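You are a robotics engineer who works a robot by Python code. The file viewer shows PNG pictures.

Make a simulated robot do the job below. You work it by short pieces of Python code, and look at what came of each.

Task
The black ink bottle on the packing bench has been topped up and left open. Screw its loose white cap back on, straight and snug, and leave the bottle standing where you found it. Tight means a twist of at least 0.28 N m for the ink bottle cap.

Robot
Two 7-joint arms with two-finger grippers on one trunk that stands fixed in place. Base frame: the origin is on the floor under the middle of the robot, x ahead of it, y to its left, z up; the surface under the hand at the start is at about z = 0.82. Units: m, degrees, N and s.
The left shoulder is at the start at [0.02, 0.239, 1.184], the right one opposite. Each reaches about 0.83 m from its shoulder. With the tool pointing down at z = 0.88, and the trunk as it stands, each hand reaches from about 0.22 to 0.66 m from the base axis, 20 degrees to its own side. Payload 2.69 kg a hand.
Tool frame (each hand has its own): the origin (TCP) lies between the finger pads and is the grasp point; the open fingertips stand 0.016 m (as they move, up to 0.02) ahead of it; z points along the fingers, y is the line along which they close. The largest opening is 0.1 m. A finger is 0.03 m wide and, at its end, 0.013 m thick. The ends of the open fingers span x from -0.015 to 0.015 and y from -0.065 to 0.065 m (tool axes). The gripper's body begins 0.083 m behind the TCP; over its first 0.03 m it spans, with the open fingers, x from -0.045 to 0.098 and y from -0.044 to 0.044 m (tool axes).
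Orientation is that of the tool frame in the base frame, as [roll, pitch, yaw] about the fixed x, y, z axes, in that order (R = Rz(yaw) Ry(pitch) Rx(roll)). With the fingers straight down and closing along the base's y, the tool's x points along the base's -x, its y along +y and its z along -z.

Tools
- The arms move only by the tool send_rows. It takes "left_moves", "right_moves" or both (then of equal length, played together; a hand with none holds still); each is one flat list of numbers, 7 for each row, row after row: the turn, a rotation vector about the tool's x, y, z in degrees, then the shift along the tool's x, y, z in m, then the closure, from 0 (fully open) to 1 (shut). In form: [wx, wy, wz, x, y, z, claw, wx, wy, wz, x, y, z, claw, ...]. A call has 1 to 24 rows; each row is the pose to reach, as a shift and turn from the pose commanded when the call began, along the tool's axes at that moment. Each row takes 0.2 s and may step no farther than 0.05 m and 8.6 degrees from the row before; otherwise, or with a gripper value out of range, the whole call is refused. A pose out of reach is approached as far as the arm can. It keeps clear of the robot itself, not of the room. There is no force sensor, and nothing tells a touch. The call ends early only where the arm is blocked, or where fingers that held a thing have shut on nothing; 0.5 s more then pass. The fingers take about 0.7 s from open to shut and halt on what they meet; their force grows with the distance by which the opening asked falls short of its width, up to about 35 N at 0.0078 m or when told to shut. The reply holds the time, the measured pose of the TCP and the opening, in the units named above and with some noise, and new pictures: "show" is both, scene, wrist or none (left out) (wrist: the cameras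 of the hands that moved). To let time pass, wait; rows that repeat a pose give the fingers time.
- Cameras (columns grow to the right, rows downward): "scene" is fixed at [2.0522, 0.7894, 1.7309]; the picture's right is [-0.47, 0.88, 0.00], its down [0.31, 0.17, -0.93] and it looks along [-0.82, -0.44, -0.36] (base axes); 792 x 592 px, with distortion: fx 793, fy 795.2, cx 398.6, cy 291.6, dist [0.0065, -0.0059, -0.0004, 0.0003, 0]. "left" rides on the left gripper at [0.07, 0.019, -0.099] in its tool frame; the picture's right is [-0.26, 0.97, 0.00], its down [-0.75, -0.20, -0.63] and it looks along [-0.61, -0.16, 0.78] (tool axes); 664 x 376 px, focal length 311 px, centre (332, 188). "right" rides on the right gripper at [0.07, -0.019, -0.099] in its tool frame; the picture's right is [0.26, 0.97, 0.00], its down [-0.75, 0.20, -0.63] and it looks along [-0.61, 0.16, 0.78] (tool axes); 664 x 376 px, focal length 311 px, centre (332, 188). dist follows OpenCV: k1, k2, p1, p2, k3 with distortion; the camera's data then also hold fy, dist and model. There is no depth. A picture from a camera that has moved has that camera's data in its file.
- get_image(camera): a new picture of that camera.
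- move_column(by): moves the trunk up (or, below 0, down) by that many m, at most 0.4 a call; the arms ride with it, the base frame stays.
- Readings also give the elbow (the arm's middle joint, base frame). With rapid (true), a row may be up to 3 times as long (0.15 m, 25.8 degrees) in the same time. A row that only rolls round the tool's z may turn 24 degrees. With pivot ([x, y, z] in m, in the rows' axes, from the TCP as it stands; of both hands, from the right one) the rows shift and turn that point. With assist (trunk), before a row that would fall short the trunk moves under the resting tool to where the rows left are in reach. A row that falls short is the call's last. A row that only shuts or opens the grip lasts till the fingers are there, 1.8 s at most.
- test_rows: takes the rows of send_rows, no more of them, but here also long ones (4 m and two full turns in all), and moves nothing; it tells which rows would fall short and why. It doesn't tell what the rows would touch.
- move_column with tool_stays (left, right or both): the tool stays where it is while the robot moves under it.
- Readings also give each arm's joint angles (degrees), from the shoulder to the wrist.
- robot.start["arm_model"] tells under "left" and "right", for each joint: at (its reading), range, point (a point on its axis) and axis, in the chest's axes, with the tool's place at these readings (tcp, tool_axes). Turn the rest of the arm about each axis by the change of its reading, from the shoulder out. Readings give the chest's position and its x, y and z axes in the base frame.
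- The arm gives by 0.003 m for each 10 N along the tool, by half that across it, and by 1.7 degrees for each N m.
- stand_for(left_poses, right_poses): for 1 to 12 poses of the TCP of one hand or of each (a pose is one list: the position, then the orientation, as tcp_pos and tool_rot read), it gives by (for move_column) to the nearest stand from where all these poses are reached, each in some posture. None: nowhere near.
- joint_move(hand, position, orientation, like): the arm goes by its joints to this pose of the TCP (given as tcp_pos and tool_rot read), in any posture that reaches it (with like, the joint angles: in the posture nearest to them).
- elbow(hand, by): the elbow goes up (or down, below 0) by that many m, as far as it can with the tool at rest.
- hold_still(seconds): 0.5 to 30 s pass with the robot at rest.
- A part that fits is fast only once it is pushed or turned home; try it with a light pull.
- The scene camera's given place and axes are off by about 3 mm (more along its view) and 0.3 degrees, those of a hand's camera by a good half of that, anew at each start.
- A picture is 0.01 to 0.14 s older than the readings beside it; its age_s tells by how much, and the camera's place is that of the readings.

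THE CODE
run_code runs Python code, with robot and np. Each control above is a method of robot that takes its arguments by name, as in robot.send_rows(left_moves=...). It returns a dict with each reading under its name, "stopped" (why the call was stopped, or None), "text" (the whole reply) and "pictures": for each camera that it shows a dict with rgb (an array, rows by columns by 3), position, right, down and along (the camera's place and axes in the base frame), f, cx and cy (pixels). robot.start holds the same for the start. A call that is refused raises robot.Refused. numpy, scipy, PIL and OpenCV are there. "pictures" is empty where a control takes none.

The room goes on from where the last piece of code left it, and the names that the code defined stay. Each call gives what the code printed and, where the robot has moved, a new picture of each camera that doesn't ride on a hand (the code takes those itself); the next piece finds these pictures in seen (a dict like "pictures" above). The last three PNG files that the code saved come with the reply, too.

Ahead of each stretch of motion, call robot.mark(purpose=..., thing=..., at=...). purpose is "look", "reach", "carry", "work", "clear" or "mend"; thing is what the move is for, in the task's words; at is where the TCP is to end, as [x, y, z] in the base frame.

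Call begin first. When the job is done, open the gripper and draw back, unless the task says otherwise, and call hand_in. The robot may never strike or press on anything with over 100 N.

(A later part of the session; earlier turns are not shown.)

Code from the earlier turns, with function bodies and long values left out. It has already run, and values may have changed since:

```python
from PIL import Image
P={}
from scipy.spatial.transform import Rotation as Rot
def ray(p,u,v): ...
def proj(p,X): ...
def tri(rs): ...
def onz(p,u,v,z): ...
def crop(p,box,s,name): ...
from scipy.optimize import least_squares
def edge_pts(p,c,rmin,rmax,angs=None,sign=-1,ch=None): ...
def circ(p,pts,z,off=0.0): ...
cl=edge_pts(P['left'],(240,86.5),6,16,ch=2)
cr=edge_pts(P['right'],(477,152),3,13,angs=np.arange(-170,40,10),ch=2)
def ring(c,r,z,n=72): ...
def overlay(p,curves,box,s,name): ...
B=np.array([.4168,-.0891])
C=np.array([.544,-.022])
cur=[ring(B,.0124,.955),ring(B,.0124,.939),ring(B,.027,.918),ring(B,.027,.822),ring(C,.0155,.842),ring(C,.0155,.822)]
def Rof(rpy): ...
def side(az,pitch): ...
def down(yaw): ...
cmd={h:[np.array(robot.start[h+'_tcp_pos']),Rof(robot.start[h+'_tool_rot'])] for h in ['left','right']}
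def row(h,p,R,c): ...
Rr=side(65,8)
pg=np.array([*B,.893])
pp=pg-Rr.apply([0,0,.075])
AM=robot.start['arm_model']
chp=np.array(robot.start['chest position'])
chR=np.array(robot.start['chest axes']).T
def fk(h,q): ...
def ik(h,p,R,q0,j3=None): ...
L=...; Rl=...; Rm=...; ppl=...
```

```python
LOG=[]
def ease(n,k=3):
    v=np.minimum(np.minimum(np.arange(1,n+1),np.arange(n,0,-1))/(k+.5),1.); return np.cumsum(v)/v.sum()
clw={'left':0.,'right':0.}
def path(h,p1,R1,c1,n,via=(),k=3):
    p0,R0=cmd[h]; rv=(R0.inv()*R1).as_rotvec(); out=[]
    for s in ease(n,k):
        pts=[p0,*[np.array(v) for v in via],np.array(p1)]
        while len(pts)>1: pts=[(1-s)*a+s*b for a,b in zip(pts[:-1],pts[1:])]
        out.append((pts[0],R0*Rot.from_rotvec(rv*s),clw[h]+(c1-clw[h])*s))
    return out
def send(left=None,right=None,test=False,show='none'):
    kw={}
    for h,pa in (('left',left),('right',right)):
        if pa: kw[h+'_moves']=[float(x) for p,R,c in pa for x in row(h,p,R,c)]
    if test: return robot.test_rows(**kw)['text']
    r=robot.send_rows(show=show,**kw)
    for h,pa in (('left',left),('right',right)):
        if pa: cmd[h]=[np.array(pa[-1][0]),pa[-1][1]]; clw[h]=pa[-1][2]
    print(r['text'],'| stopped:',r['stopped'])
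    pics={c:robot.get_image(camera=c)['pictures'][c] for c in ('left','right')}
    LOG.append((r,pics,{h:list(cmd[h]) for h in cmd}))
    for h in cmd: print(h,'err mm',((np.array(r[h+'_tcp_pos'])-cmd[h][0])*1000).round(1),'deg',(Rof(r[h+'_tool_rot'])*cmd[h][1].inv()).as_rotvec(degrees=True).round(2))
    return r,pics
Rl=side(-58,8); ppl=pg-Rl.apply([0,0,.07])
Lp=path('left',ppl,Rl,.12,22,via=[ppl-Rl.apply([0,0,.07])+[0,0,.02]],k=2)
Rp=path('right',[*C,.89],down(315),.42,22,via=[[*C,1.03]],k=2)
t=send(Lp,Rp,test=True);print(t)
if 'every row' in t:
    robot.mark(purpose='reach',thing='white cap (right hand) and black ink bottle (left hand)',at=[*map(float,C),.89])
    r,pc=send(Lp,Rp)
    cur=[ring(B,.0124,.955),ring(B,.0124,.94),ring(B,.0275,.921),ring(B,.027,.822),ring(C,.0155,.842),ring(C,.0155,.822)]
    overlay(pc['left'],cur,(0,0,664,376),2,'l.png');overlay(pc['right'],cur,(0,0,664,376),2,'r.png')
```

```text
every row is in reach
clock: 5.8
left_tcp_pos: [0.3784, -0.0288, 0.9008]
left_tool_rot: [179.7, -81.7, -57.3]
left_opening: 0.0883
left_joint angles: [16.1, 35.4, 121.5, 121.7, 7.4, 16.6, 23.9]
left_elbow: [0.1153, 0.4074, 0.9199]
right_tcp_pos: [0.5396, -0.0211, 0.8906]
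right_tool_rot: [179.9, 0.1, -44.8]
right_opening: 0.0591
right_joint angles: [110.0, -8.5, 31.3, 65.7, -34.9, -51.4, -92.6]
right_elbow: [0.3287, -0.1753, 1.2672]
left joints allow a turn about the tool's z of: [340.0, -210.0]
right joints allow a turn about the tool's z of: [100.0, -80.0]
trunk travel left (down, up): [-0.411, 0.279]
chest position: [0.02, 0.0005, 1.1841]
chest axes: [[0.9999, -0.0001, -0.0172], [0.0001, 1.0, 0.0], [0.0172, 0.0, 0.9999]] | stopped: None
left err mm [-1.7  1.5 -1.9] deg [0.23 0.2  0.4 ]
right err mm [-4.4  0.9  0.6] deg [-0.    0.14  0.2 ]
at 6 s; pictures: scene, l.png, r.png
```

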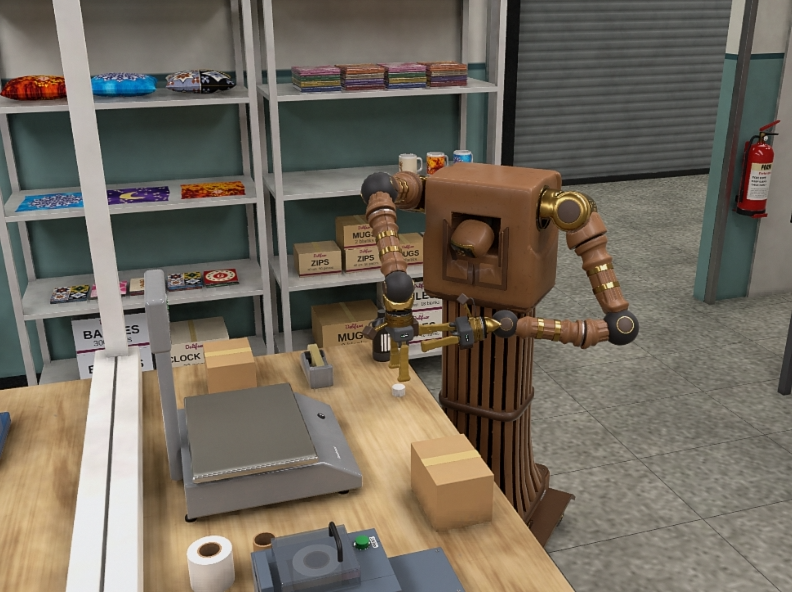

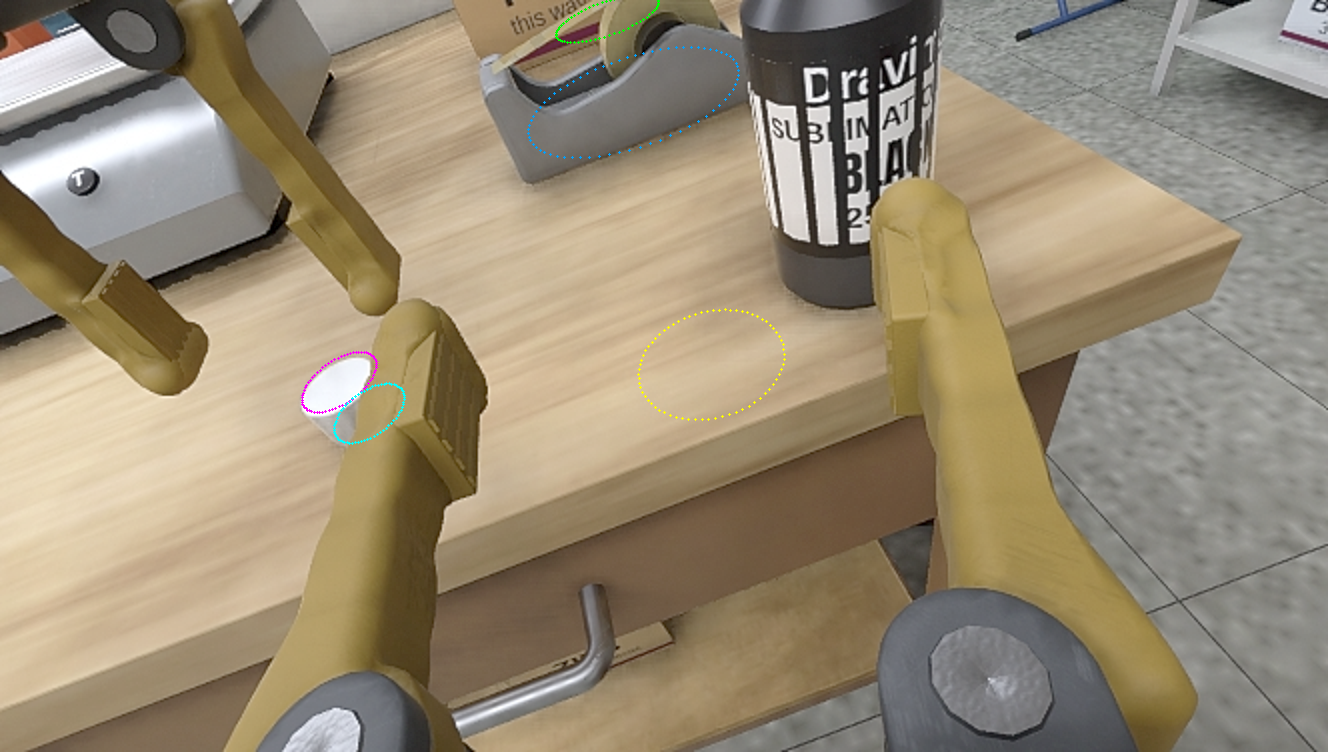

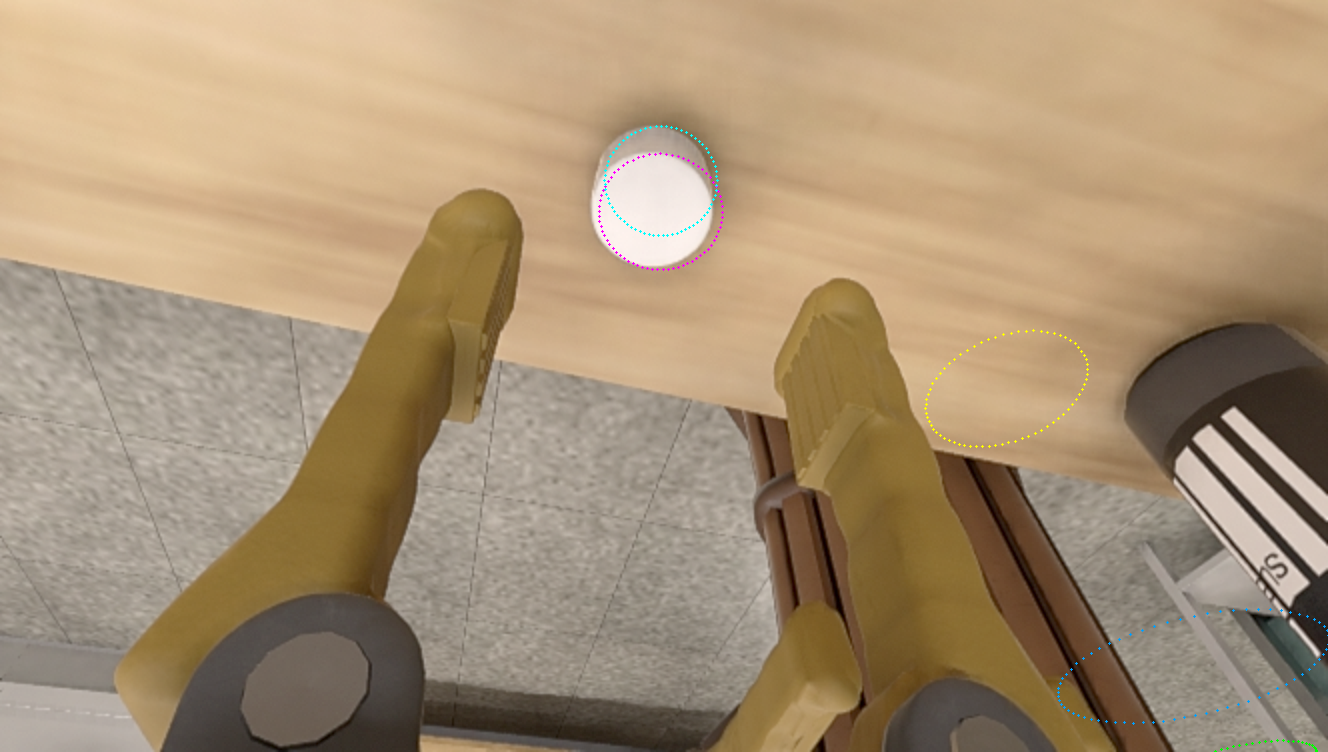

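```python
pc={c:robot.get_image(camera=c)['pictures'][c] for c in ('left','right','scene')}
for c in ('left','right'): print(c,pc[c]['position'],LOG[-1][1][c]['position'])
bl_=np.array([(781,278),(792,293),(812,303),(840,307),(868,306)])/2
br_=np.array([(1125,410),(1132,383),(1160,355),(1200,333),(1245,323),(1280,326)])/2
def circ_r(p,pts,z,R,g):
    Q=np.array([onz(p,u,v,z)[:2] for u,v in pts]); s=least_squares(lambda q:np.linalg.norm(Q-q,axis=1)-R,g); return s.x,s.fun.round(4)
b1=circ_r(pc['left'],bl_,.822,.027,[.4,-.16]);b2=circ_r(pc['right'],br_,.822,.027,[.4,-.16]);print(b1,b2)
B2=(b1[0]+b2[0])/2
for nm,pa in (('L',Lp),('R',Rp)):
    d=[]
    for p,R,c in pa:
        T=p+R.apply([[x,y,z] for x in(-.015,.015) for y in np.linspace(-.065,.065,7) for z in (.02,-.03)])
        d.append(np.hypot(np.maximum(np.linalg.norm(T[:,:2]-B,axis=1)-.028,0),np.maximum(T[:,2]-.955,0)).min())
    print(nm,np.round(d,3))
cur2=[ring(B2,.0124,.955),ring(B2,.0124,.94),ring(B2,.0275,.921),ring(B2,.027,.822)]
overlay(pc['left'],cur2,(0,0,664,376),2,'l.png');overlay(pc['right'],cur2,(0,0,664,376),2,'r.png')
a=Image.fromarray(P['scene']['rgb']).crop((280,280,460,430)).resize((900,750),Image.BICUBIC);b=Image.fromarray(pc['scene']['rgb']).crop((280,280,460,430)).resize((900,750),Image.BICUBIC)
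Image.fromarray(np.hstack([a,b])).save('s.png')
```

```text
left [0.3157 0.0351 0.9847] [0.3157 0.0351 0.9847]
right [ 0.6024 -0.0567  0.9888] [ 0.6024 -0.0567  0.9888]
(array([ 0.38691926, -0.15329544]), array([ 0.0002,  0.0001, -0.0001, -0.0005,  0.0005])) (array([ 0.38487791, -0.15167737]), array([-0.0006,  0.0003,  0.0002,  0.0001, -0.0004, -0.0001]))
L [0.212 0.196 0.177 0.159 0.142 0.127 0.113 0.1   0.088 0.078 0.068 0.06
 0.053 0.047 0.043 0.041 0.039 0.035 0.032 0.027 0.022 0.019]
R [0.133 0.122 0.11  0.099 0.091 0.082 0.074 0.065 0.056 0.047 0.039 0.032
 0.028 0.028 0.032 0.037 0.041 0.046 0.049 0.049 0.049 0.049]
at 6 s; pictures: l.png, r.png, s.png
```

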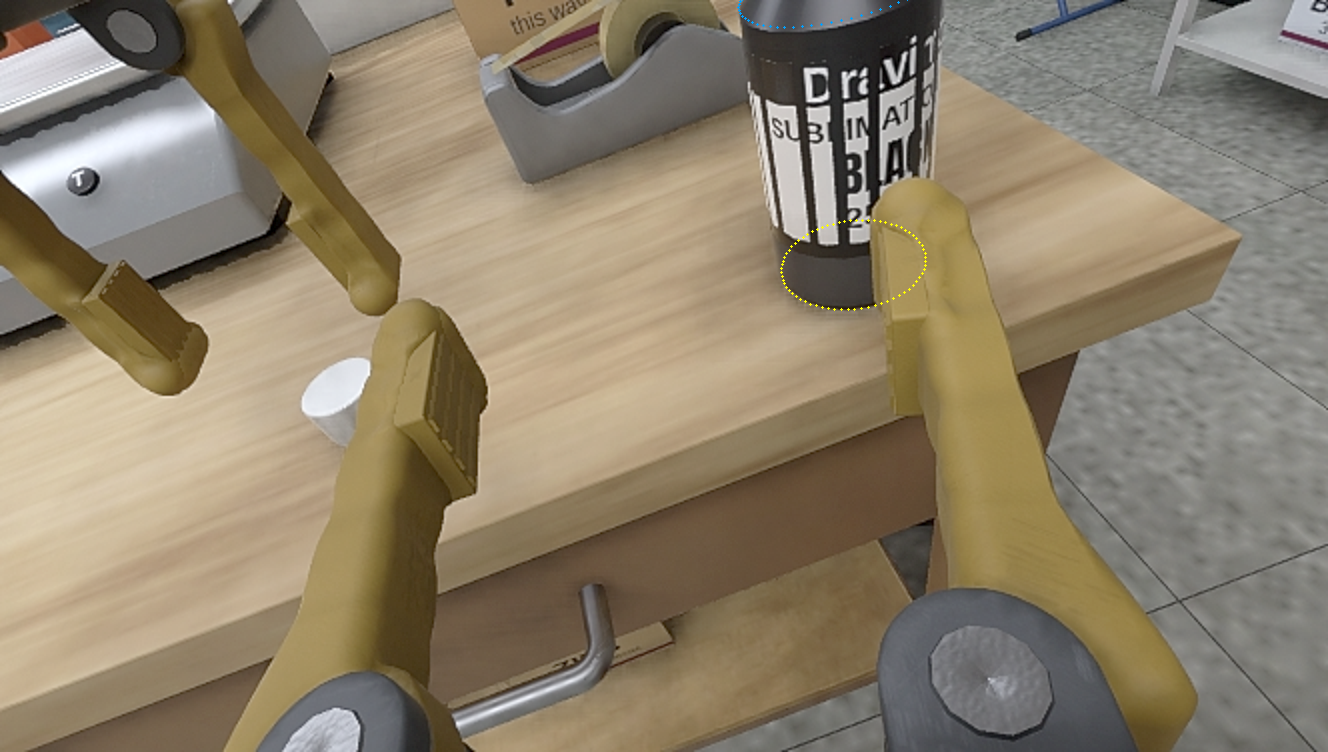

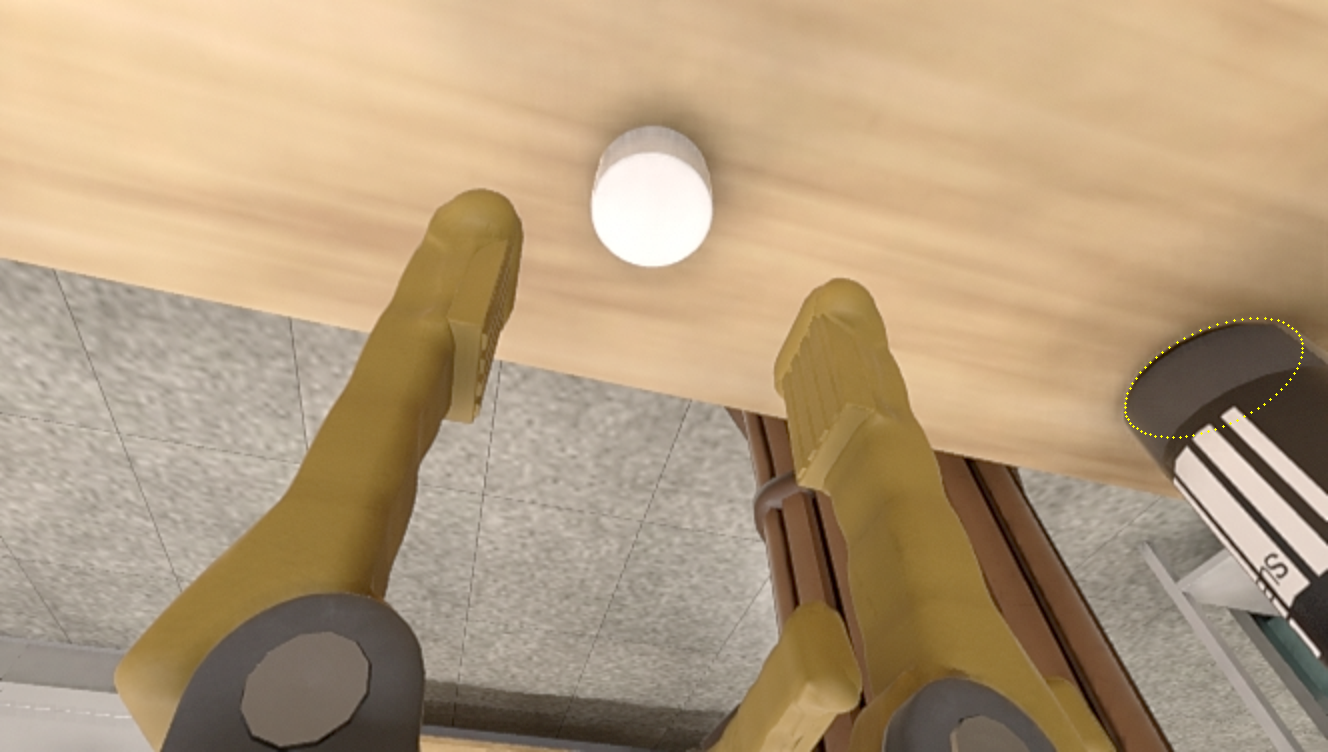

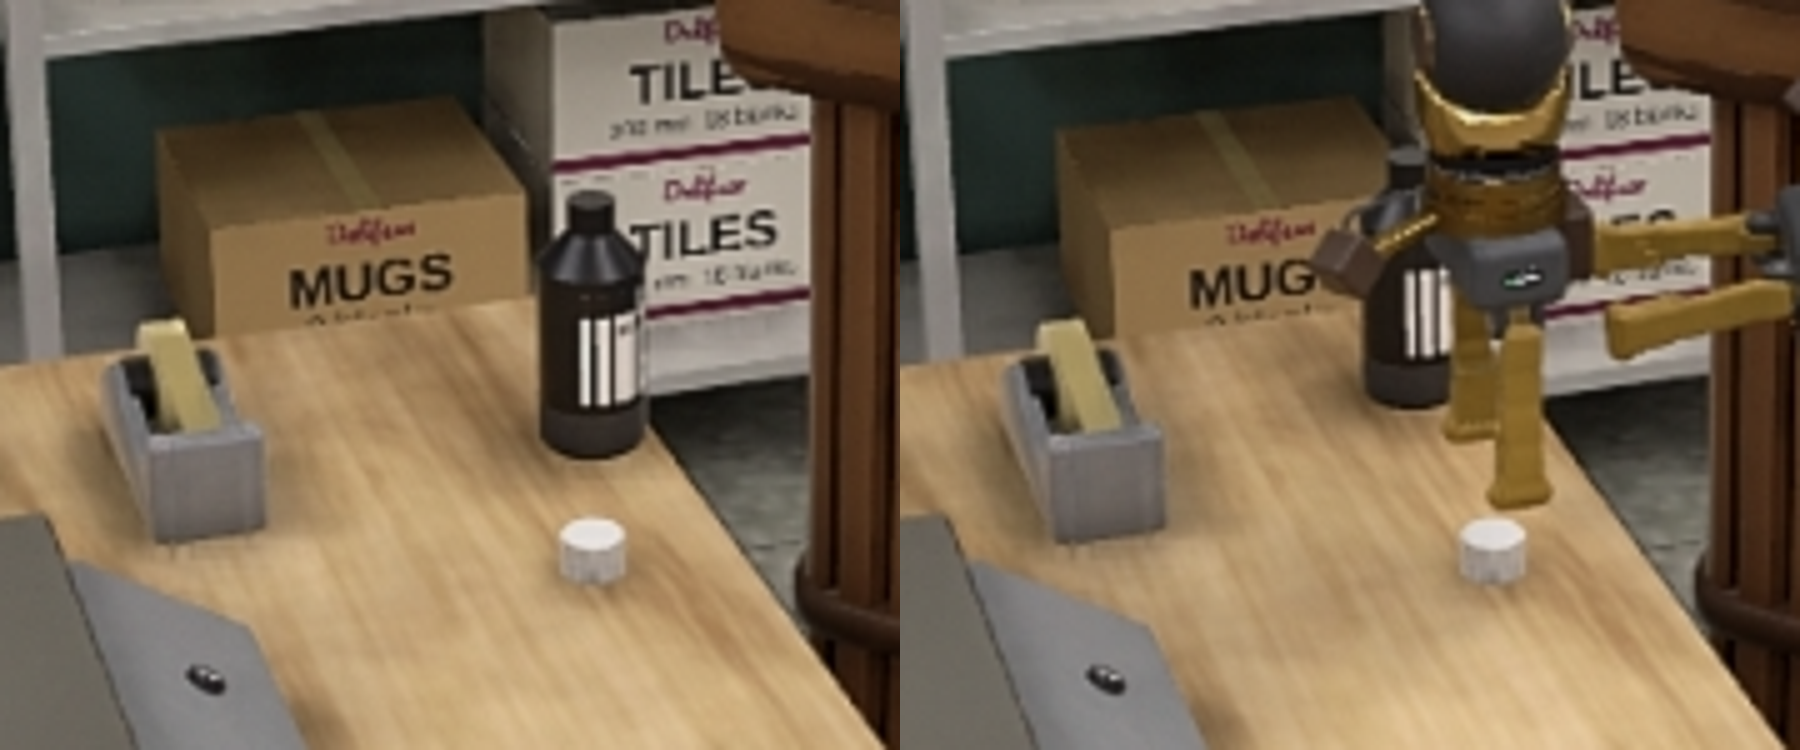

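```python
def camR(h):
    s=1 if h=='right' else -1; a=np.radians(15)*s;t=np.radians(39)
    return np.array([[np.sin(a),np.cos(a),0],[-np.cos(t)*np.cos(a),np.cos(t)*np.sin(a),-np.sin(t)],[-np.sin(t)*np.cos(a),np.sin(t)*np.sin(a),np.cos(t)]]).T,np.array([.07,-.0188*s,-.099])
def toolpose(h,p):
    Rc,tc=camR(h); R=Rot.from_matrix(np.stack([p['right'],p['down'],p['along']],1)@Rc.T); return p['position']-R.apply(tc),R
for pp_ in (P,pc):
  for h in ('left','right'):
    a,b=toolpose(h,pp_[h]);print(h,a.round(4),b.as_euler('xyz',degrees=True).round(2))
P1=pc
cr1=edge_pts(pc['right'],(326,104),24,34,ch=2)
cl1=edge_pts(pc['left'],(169,193.5),8,22,angs=np.arange(150,320,10),ch=2)
for z in [.836,.838,.84,.842,.844]: print(z,[circ(p,q,z,.5)[0].round(4) for p,q in ((pc['right'],cr1),(pc['left'],cl1),(P['left'],cl),(P['right'],cr))])
chR=Rot.from_rotvec([0,.0333,0]).as_matrix();chp=np.array([.0406,.0004,1.1828])
g2=np.array([*B2,.893]);zt=Rl.apply([0,0,1])
Lp2=path('left',g2,Rl,0.0,14,via=[g2-.10*zt,g2-.08*zt],k=3)
q=np.array(r['left_joint angles'])
for p,R,c in Lp2:
    q,e,el=ik('left',p,R,q);print(q,e,el,R.inv().apply(g2-p).round(3))
print(send(Lp2+path('left',pg,Rl,.5,1),None,test=True))
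```

```text
left [0.4926 0.1187 1.1549] [ 1.7991e+02 -2.0000e-02 -1.7991e+02]
right [ 0.4401 -0.2506  1.0971] [ 1.7997e+02 -4.0000e-02  1.7999e+02]
left [ 0.3784 -0.0296  0.9014] [178.99 -81.88 -56.81]
right [ 0.5392 -0.0202  0.8902] [179.92   0.3  -45.02]
0.836 [array([ 0.5434, -0.0188,  0.0158]), array([ 0.5524, -0.0222,  0.0154]), array([ 0.5455, -0.0241,  0.0155]), array([ 0.5471, -0.0179,  0.016 ])]
0.838 [array([ 0.5441, -0.0193,  0.0156]), array([ 0.5493, -0.0215,  0.0152]), array([ 0.5449, -0.0234,  0.0154]), array([ 0.5462, -0.0193,  0.0159])]
0.84 [array([ 0.5449, -0.0198,  0.0154]), array([ 0.5461, -0.0207,  0.015 ]), array([ 0.5443, -0.0226,  0.0154]), array([ 0.5452, -0.0207,  0.0158])]
0.842 [array([ 0.5457, -0.0203,  0.0152]), array([ 0.5429, -0.0199,  0.0148]), array([ 0.5437, -0.0218,  0.0153]), array([ 0.5442, -0.0221,  0.0157])]
0.844 [array([ 0.5465, -0.0208,  0.015 ]), array([ 0.5397, -0.0192,  0.0146]), array([ 0.5431, -0.0211,  0.0152]), array([ 0.5432, -0.0235,  0.0156])]
[ 16.1  34.8 121.3 121.6   7.4  16.9  23.6] 0.0 [0.128 0.402 0.918] [0.005 0.055 0.106]
[ 15.   33.8 121.5 122.2   6.7  17.9  22.9] 0.0 [0.124 0.397 0.913] [0.004 0.047 0.105]
[ 13.6  32.3 121.7 122.9   5.7  19.2  22. ] 0.0 [0.118 0.39  0.908] [0.003 0.037 0.103]
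[ 12.4  30.7 121.7 123.2   4.8  20.5  21.1] 0.0 [0.113 0.382 0.902] [0.002 0.027 0.099]
[ 11.6  29.  121.6 123.1   4.1  21.4  20.2] 0.0 [0.11  0.374 0.897] [0.002 0.018 0.094]
[ 11.2  27.4 121.4 122.6   3.6  22.2  19.5] 0.0 [0.108 0.365 0.893] [0.001 0.012 0.088]
[ 11.2  25.6 121.1 121.7   3.3  22.8  18.9] 0.0 [0.109 0.356 0.889] [0.001 0.007 0.081]
[ 11.5  23.8 120.8 120.3   3.1  23.2  18.3] 0.0 [0.111 0.346 0.886] [0.    0.004 0.072]
[ 12.1  21.8 120.5 118.6   3.   23.4  17.9] 0.0 [0.115 0.335 0.883] [0.    0.002 0.061]
[ 13.   19.6 120.2 116.3   3.   23.5  17.5] 0.0 [0.12  0.323 0.881] [0.    0.001 0.047]
[ 14.2  17.1 119.8 113.4   3.1  23.3  17.2] 0.0 [0.127 0.31  0.879] [0.    0.    0.032]
[ 15.4  14.8 119.5 110.5   3.2  23.   16.9] 0.0 [0.134 0.297 0.879] [0.    0.    0.017]
[ 16.3  13.1 119.3 108.3   3.3  22.7  16.8] 0.0 [0.139 0.287 0.879] [0.    0.    0.006]
[ 16.8  12.2 119.2 107.1   3.3  22.5  16.7] 0.0 [0.142 0.282 0.879] [0. 0. 0.]
every row is in reach
at 6 s; pictures: scene
```

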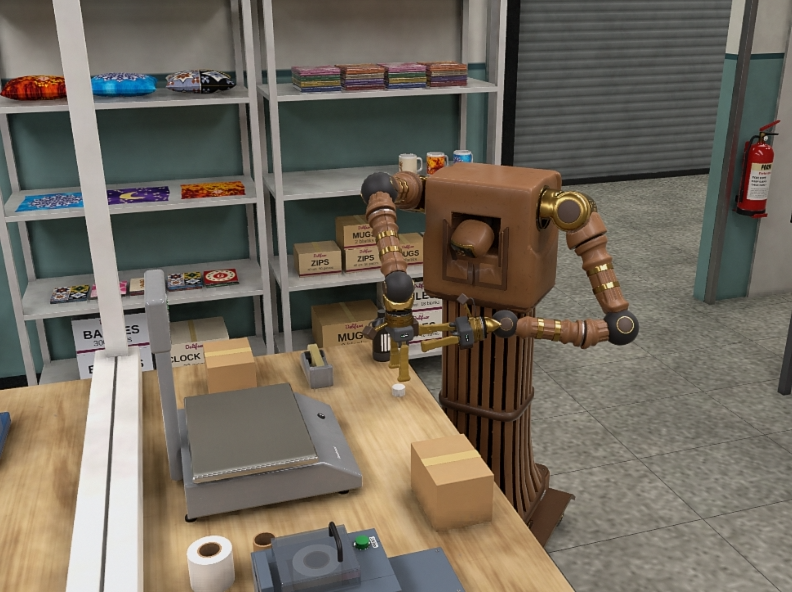

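```python
def meas(h,r,pics):
    a,b=toolpose(h,pics[h]); return [(a+np.array(r[h+'_tcp_pos']))/2, Rot.concatenate([b,Rof(r[h+'_tool_rot'])]).mean()]
for h in cmd: cmd[h]=meas(h,r,pc)
C=np.array([.5451,-.0201])
g2=np.array([.3864,-.1527,.893])
Lp2=path('left',g2,Rl,0.05,14,via=[g2-.10*zt,g2-.08*zt],k=3)
Rp2=path('right',[*C,.8425],down(315),.54,14,via=[[*C,.87]],k=3)
robot.mark(purpose='mend',thing='black ink bottle',at=g2.tolist())
r,pc=send(Lp2,Rp2)
cur2=[ring(g2,.0124,.954),ring(g2,.0124,.939),ring(g2,.0275,.920),ring(g2,.027,.821),ring(C,.0153,.841),ring(C,.0153,.821)]
overlay(pc['left'],cur2,(0,0,664,376),2,'l.png');overlay(pc['right'],cur2,(0,0,664,376),2,'r.png')
for h in cmd: a,b=toolpose(h,pc[h]);print(h,a.round(4),b.as_euler('xyz',degrees=True).round(2))
```

```text
clock: 8.9
left_tcp_pos: [0.3848, -0.156, 0.8941]
left_tool_rot: [-178.0, -81.9, -60.0]
left_opening: 0.0941
left_joint angles: [18.5, 12.8, 117.2, 107.2, -0.3, 22.8, 21.7]
left_elbow: [0.1376, 0.2858, 0.8826]
right_tcp_pos: [0.5471, -0.0211, 0.8441]
right_tool_rot: [-179.8, 0.2, -45.0]
right_opening: 0.0468
right_joint angles: [103.0, -10.0, 29.3, 59.8, -35.9, -49.4, -93.6]
right_elbow: [0.3312, -0.1686, 1.2304]
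left joints allow a turn about the tool's z of: [330.0, -110.0]
right joints allow a turn about the tool's z of: [110.0, -80.0]
trunk travel left (down, up): [-0.411, 0.279]
chest position: [0.0202, 0.0003, 1.1841]
chest axes: [[0.9998, -0.0001, -0.0174], [0.0001, 1.0, 0.0001], [0.0174, -0.0001, 0.9998]] | stopped: None
left err mm [-1.6 -3.3  1.1] deg [ 0.23 -0.19 -0.02]
right err mm [ 2.  -1.   1.6] deg [ 0.28 -0.   -0.  ]
left [ 0.3846 -0.1542  0.8936] [-178.59  -81.94  -59.45]
right [ 0.5458 -0.0208  0.8441] [-1.799e+02  1.100e-01 -4.506e+01]
at 9 s; pictures: scene, l.png, r.png
```

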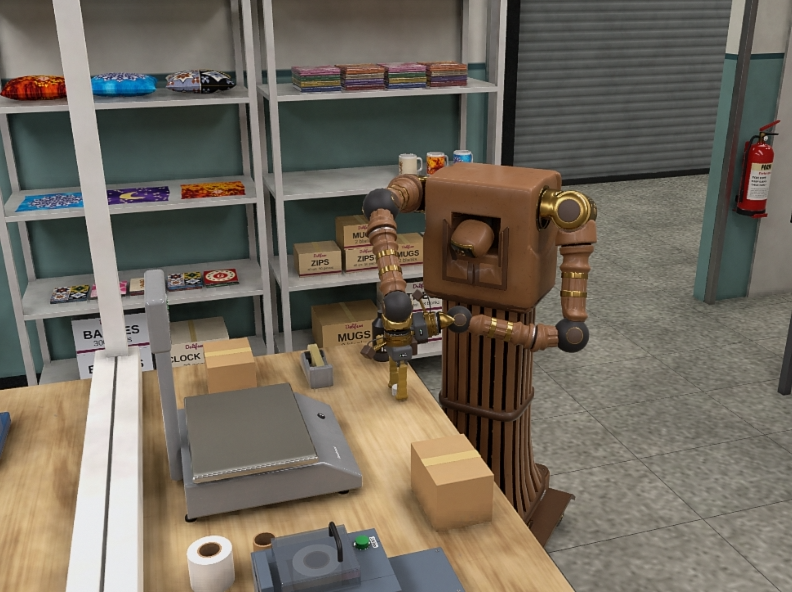

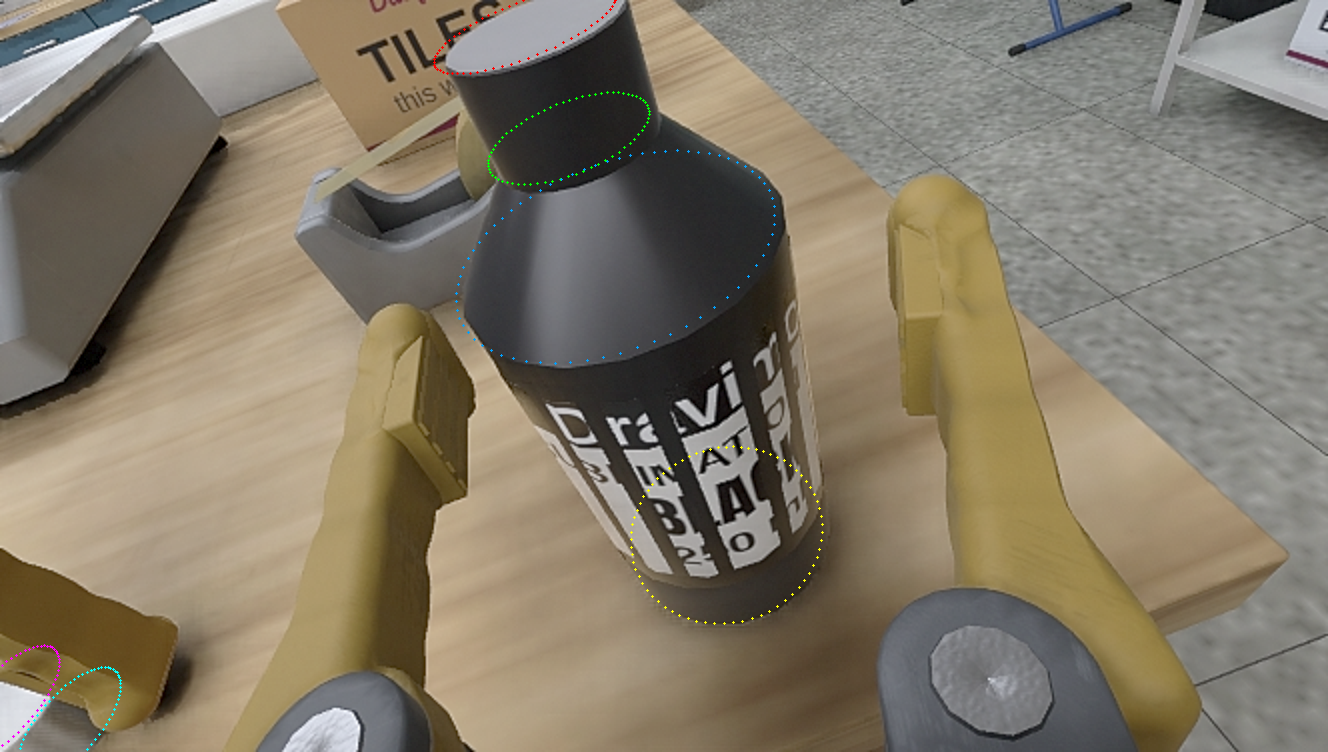

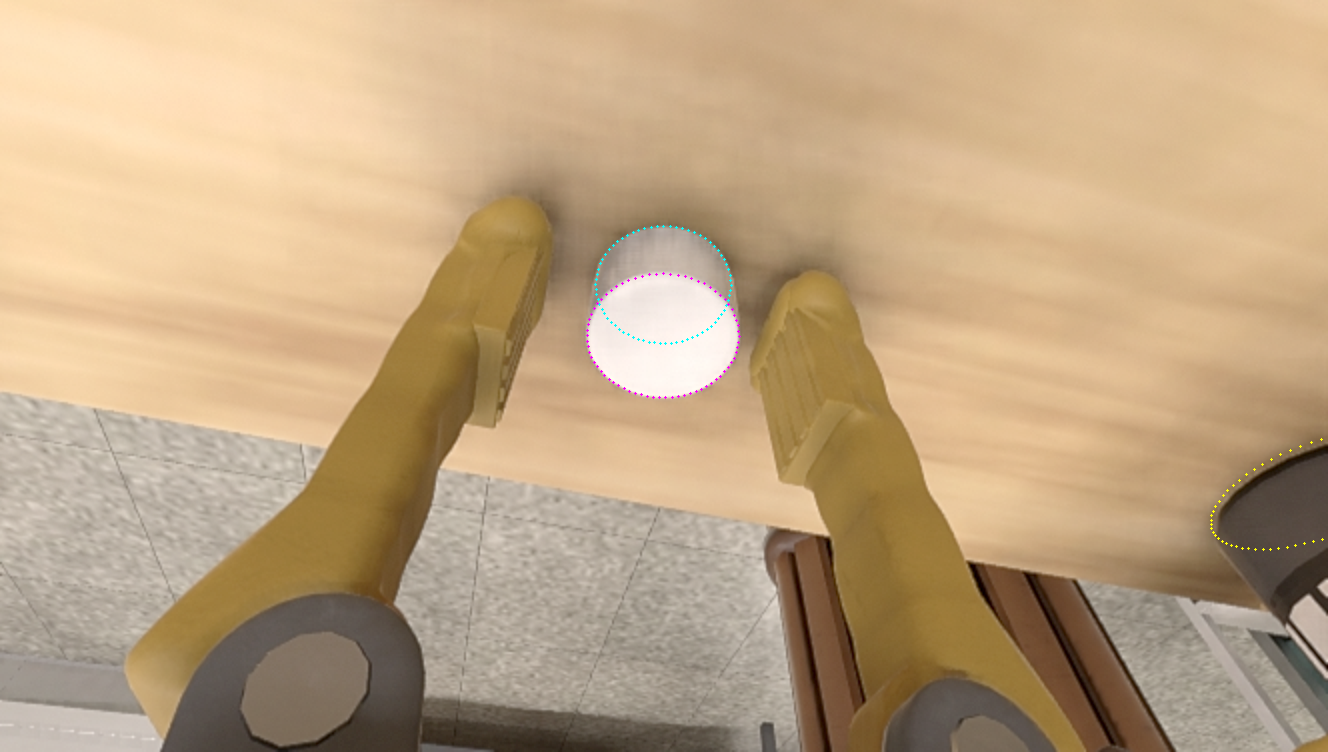

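```python
P2=pc
crop(pc['right'],(215,90,295,225),10,'a.png');crop(pc['right'],(365,125,455,255),10,'b.png')
crop(pc['left'],(0,260,120,376),8,'c.png')
```

```text
at 9 s; pictures: a.png, b.png, c.png
```

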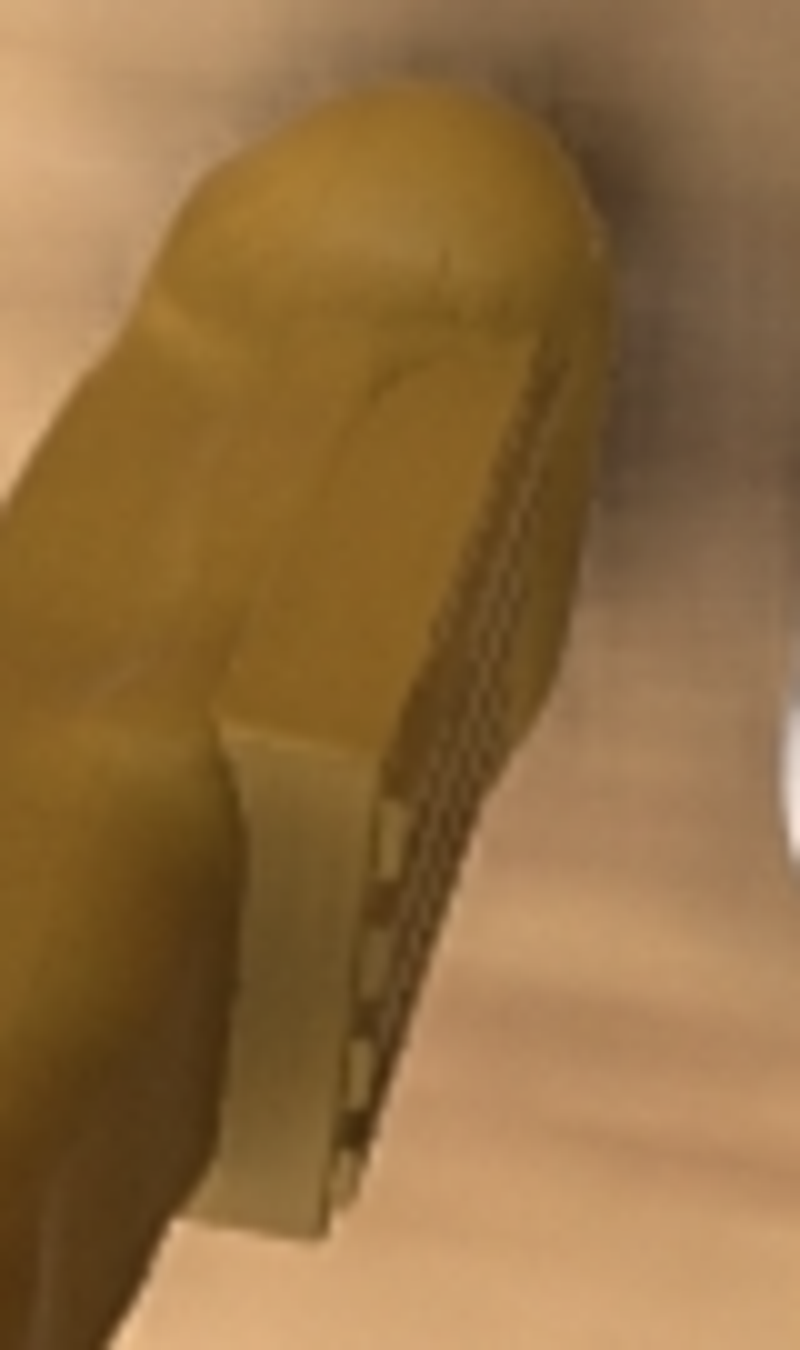

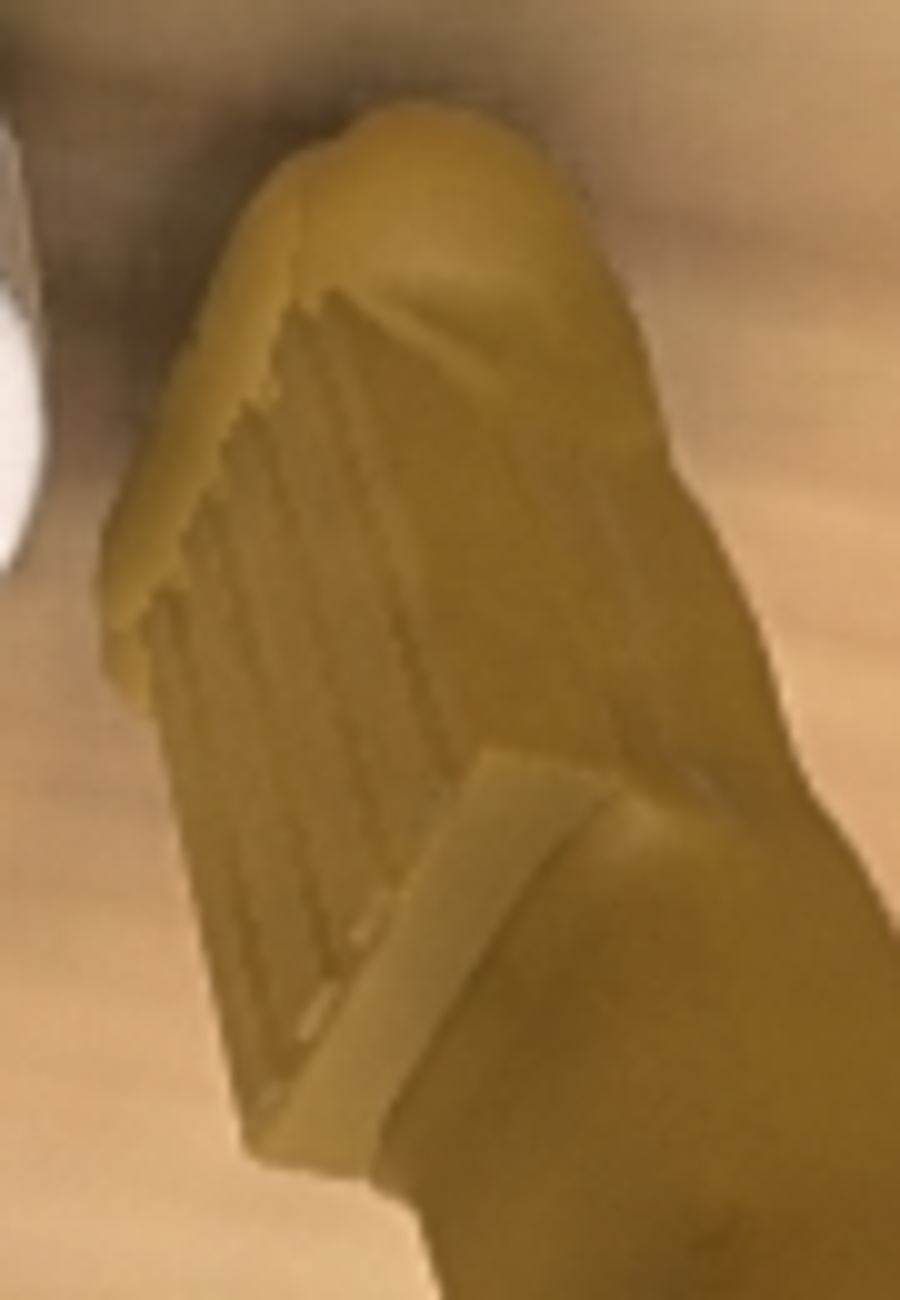

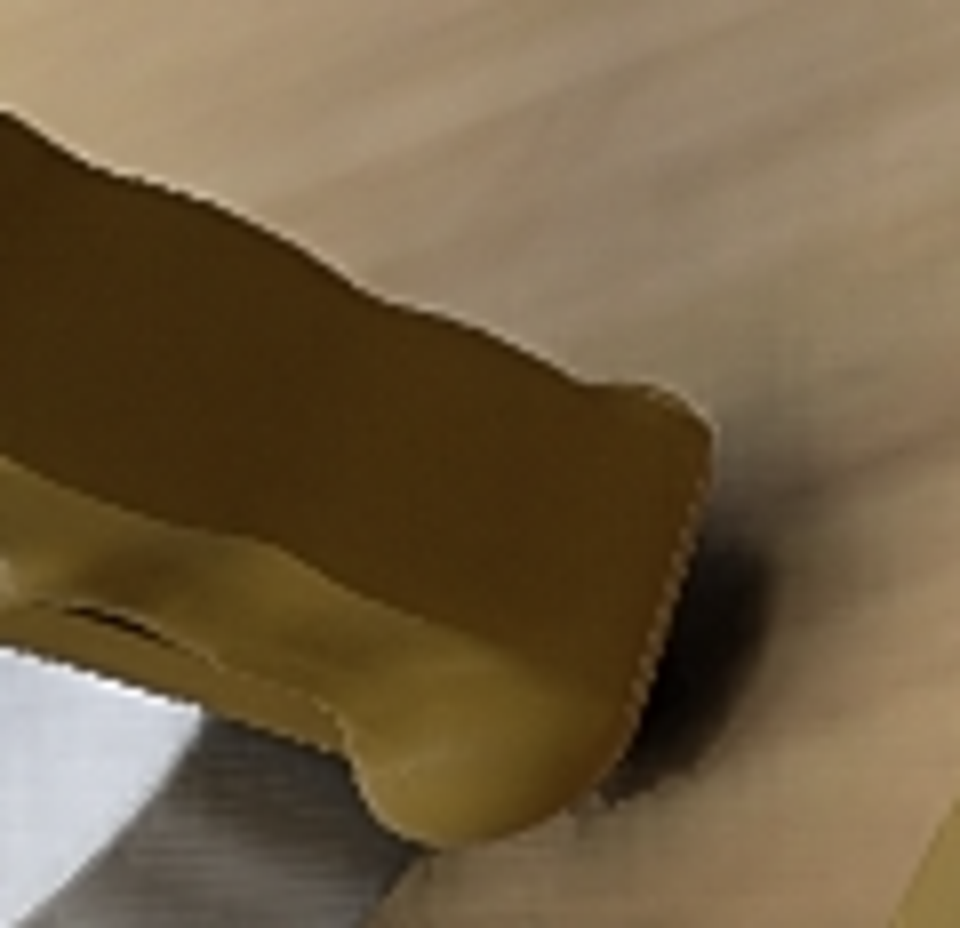

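```python
def toolcam(h,p,d=(0,0,0)):
    Rc,tc=camR(h); return dict(p,position=tc+np.array(d),right=Rc[:,0],down=Rc[:,1],along=Rc[:,2])
tcR=toolcam('right',pc['right'])
cs=[(215+37.8,90+75.8),(215+32.3,90+124.2),(365+48.5,125+74.8),(365+25.5,125+116)]
for z in (-.024,-.02,-.018,-.016,-.012):
    Q=np.array([onz(tcR,u,v,z) for u,v in cs]);print(z,(Q[:,:2]*1000).round(1).tolist(),(Q.mean(0)*1000).round(1))
for z in (.008,.012): print(z,[(onz(tcR,u,v,z)*1000).round(1) for u,v in [(215+53.5,90+33.5),(365+33.2,125+29.2),(365+14.2,125+62.5)]])
cr2=edge_pts(pc['right'],(331,167),26,44,ch=2)
for z in (0,.002,.003,.004,.006): print(z,circ(tcR,cr2,z,.5))
# bottle in left picture
nk=edge_pts(pc['left'],(268,14),8,52,angs=np.arange(-10,175,8),ch=2)
for z in (.952,.953,.954,.955,.956): print(z,circ(pc['left'],nk,z,.5))
tcL=toolcam('left',pc['left'])
for z in (-.024,-.02,-.016):
    Q=np.array([onz(tcL,u/2,v/2,z) for u,v in [(411,422),(466,496),(905,319),(907,412)]]);print(z,(Q[:,:2]*1000).round(1).tolist(),(Q.mean(0)*1000).round(1))
```

```text
-0.024 [[13.4, -27.7], [-6.8, -27.4], [13.4, 23.4], [-6.9, 23.6]] [  3.3  -2.  -24. ]
-0.02 [[10.4, -28.2], [-10.9, -27.9], [10.4, 25.6], [-11.0, 25.9]] [ -0.3  -1.1 -20. ]
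-0.018 [[8.9, -28.4], [-13.0, -28.1], [8.9, 26.8], [-13.1, 27.0]] [ -2.1  -0.7 -18. ]
-0.016 [[7.4, -28.7], [-15.0, -28.4], [7.4, 27.9], [-15.1, 28.2]] [ -3.9  -0.2 -16. ]
-0.012 [[4.4, -29.1], [-19.1, -28.8], [4.3, 30.1], [-19.3, 30.4]] [ -7.4   0.7 -12. ]
0.008 [array([ 10.5, -27.8,   8. ]), array([10.4, 25.1,  8. ]), array([-8. , 23.7,  8. ])]
0.012 [array([  8.3, -28.1,  12. ]), array([ 8.2, 26.7, 12. ]), array([-10.9,  25.3,  12. ])]
0 (array([ 0.00126457, -0.00060242,  0.01487073]), np.float64(0.0001165703609583257))
0.002 (array([-0.00012404, -0.000235  ,  0.01517122]), np.float64(0.00011893230680677067))
0.003 (array([-8.18347999e-04, -5.12959967e-05,  1.53214602e-02]), np.float64(0.00012011341079642031))
0.004 (array([-0.00151265,  0.00013241,  0.0154717 ]), np.float64(0.00012129460432016278))
0.006 (array([-0.00290127,  0.00049982,  0.0157722 ]), np.float64(0.0001236572511289328))
0.952 (array([ 0.39029073, -0.15829225,  0.01354456]), np.float64(0.00044897183934624447))
0.953 (array([ 0.38751879, -0.15550566,  0.01300158]), np.float64(0.00043037896186667624))
0.954 (array([ 0.38474637, -0.15271864,  0.012458  ]), np.float64(0.00041183616928700234))
0.955 (array([ 0.38197346, -0.14993118,  0.01191382]), np.float64(0.00039334039223919436))
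0.956 (array([ 0.37920007, -0.14714329,  0.01136903]), np.float64(0.00037488880301326307))
-0.024 [[12.7, -39.8], [-6.7, -39.5], [12.6, 39.5], [-6.2, 39.4]] [  3.1  -0.1 -24. ]
-0.02 [[9.7, -42.9], [-10.8, -42.6], [9.5, 40.6], [-10.3, 40.5]] [ -0.5  -1.1 -20. ]
-0.016 [[6.6, -46.1], [-14.9, -45.7], [6.4, 41.7], [-14.3, 41.6]] [ -4.   -2.1 -16. ]
at 9 s; pictures: none, as the robot has not moved
```

```python
for h in cmd: cmd[h]=meas(h,r,pc)
pr=cmd['right'][0]+cmd['right'][1].apply([-.0005,.0005,.0013])
robot.mark(purpose='reach',thing='white cap (right hand) and black ink bottle (left hand)',at=pr.tolist())
r,pc=send(path('left',cmd['left'][0],cmd['left'][1],.51,6,k=1),path('right',pr,down(315),.76,6,k=1))
P3=pc
for h in cmd: a,b=toolpose(h,pc[h]);print(h,a.round(4),b.as_euler('xyz',degrees=True).round(2))
g2=np.array([.3848,-.1527])
cur2=[ring(g2,.0124,.954),ring(g2,.0124,.938),ring(g2,.0275,.920),ring(g2,.027,.821),ring(C,.0153,.841),ring(C,.0153,.821)]
overlay(pc['left'],cur2,(0,0,664,376),2,'l.png');overlay(pc['right'],cur2,(200,70,460,260),5,'r.png')
```

```text
clock: 12.4
left_tcp_pos: [0.3846, -0.1549, 0.8941]
left_tool_rot: [-179.0, -82.2, -58.9]
left_opening: 0.0531
left_joint angles: [18.4, 12.7, 117.3, 107.2, -0.4, 22.6, 21.8]
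left_elbow: [0.1319, 0.284, 0.884]
right_tcp_pos: [0.5463, -0.0207, 0.8419]
right_tool_rot: [179.5, 0.0, -44.9]
right_opening: 0.0307
right_joint angles: [102.5, -10.4, 29.1, 59.0, -35.8, -50.1, -93.7]
right_elbow: [0.3304, -0.1689, 1.2258]
left joints allow a turn about the tool's z of: [330.0, -110.0]
right joints allow a turn about the tool's z of: [110.0, -80.0]
trunk travel left (down, up): [-0.411, 0.279]
chest position: [0.02, 0.0004, 1.1841]
chest axes: [[0.9999, -0.0001, -0.0173], [0.0001, 1.0, 0.0], [0.0173, 0.0, 0.9999]] | stopped: None
left err mm [-0.1  0.2  0.3] deg [-0.29 -0.06  0.13]
right err mm [ 0.5  0.2 -0.9] deg [-0.35  0.35  0.1 ]
left [ 0.3845 -0.1559  0.8946] [-179.5   -82.28  -58.52]
right [ 0.5454 -0.0204  0.8409] [ 1.7951e+02  6.0000e-02 -4.5020e+01]
at 12 s; pictures: scene, l.png, r.png
```

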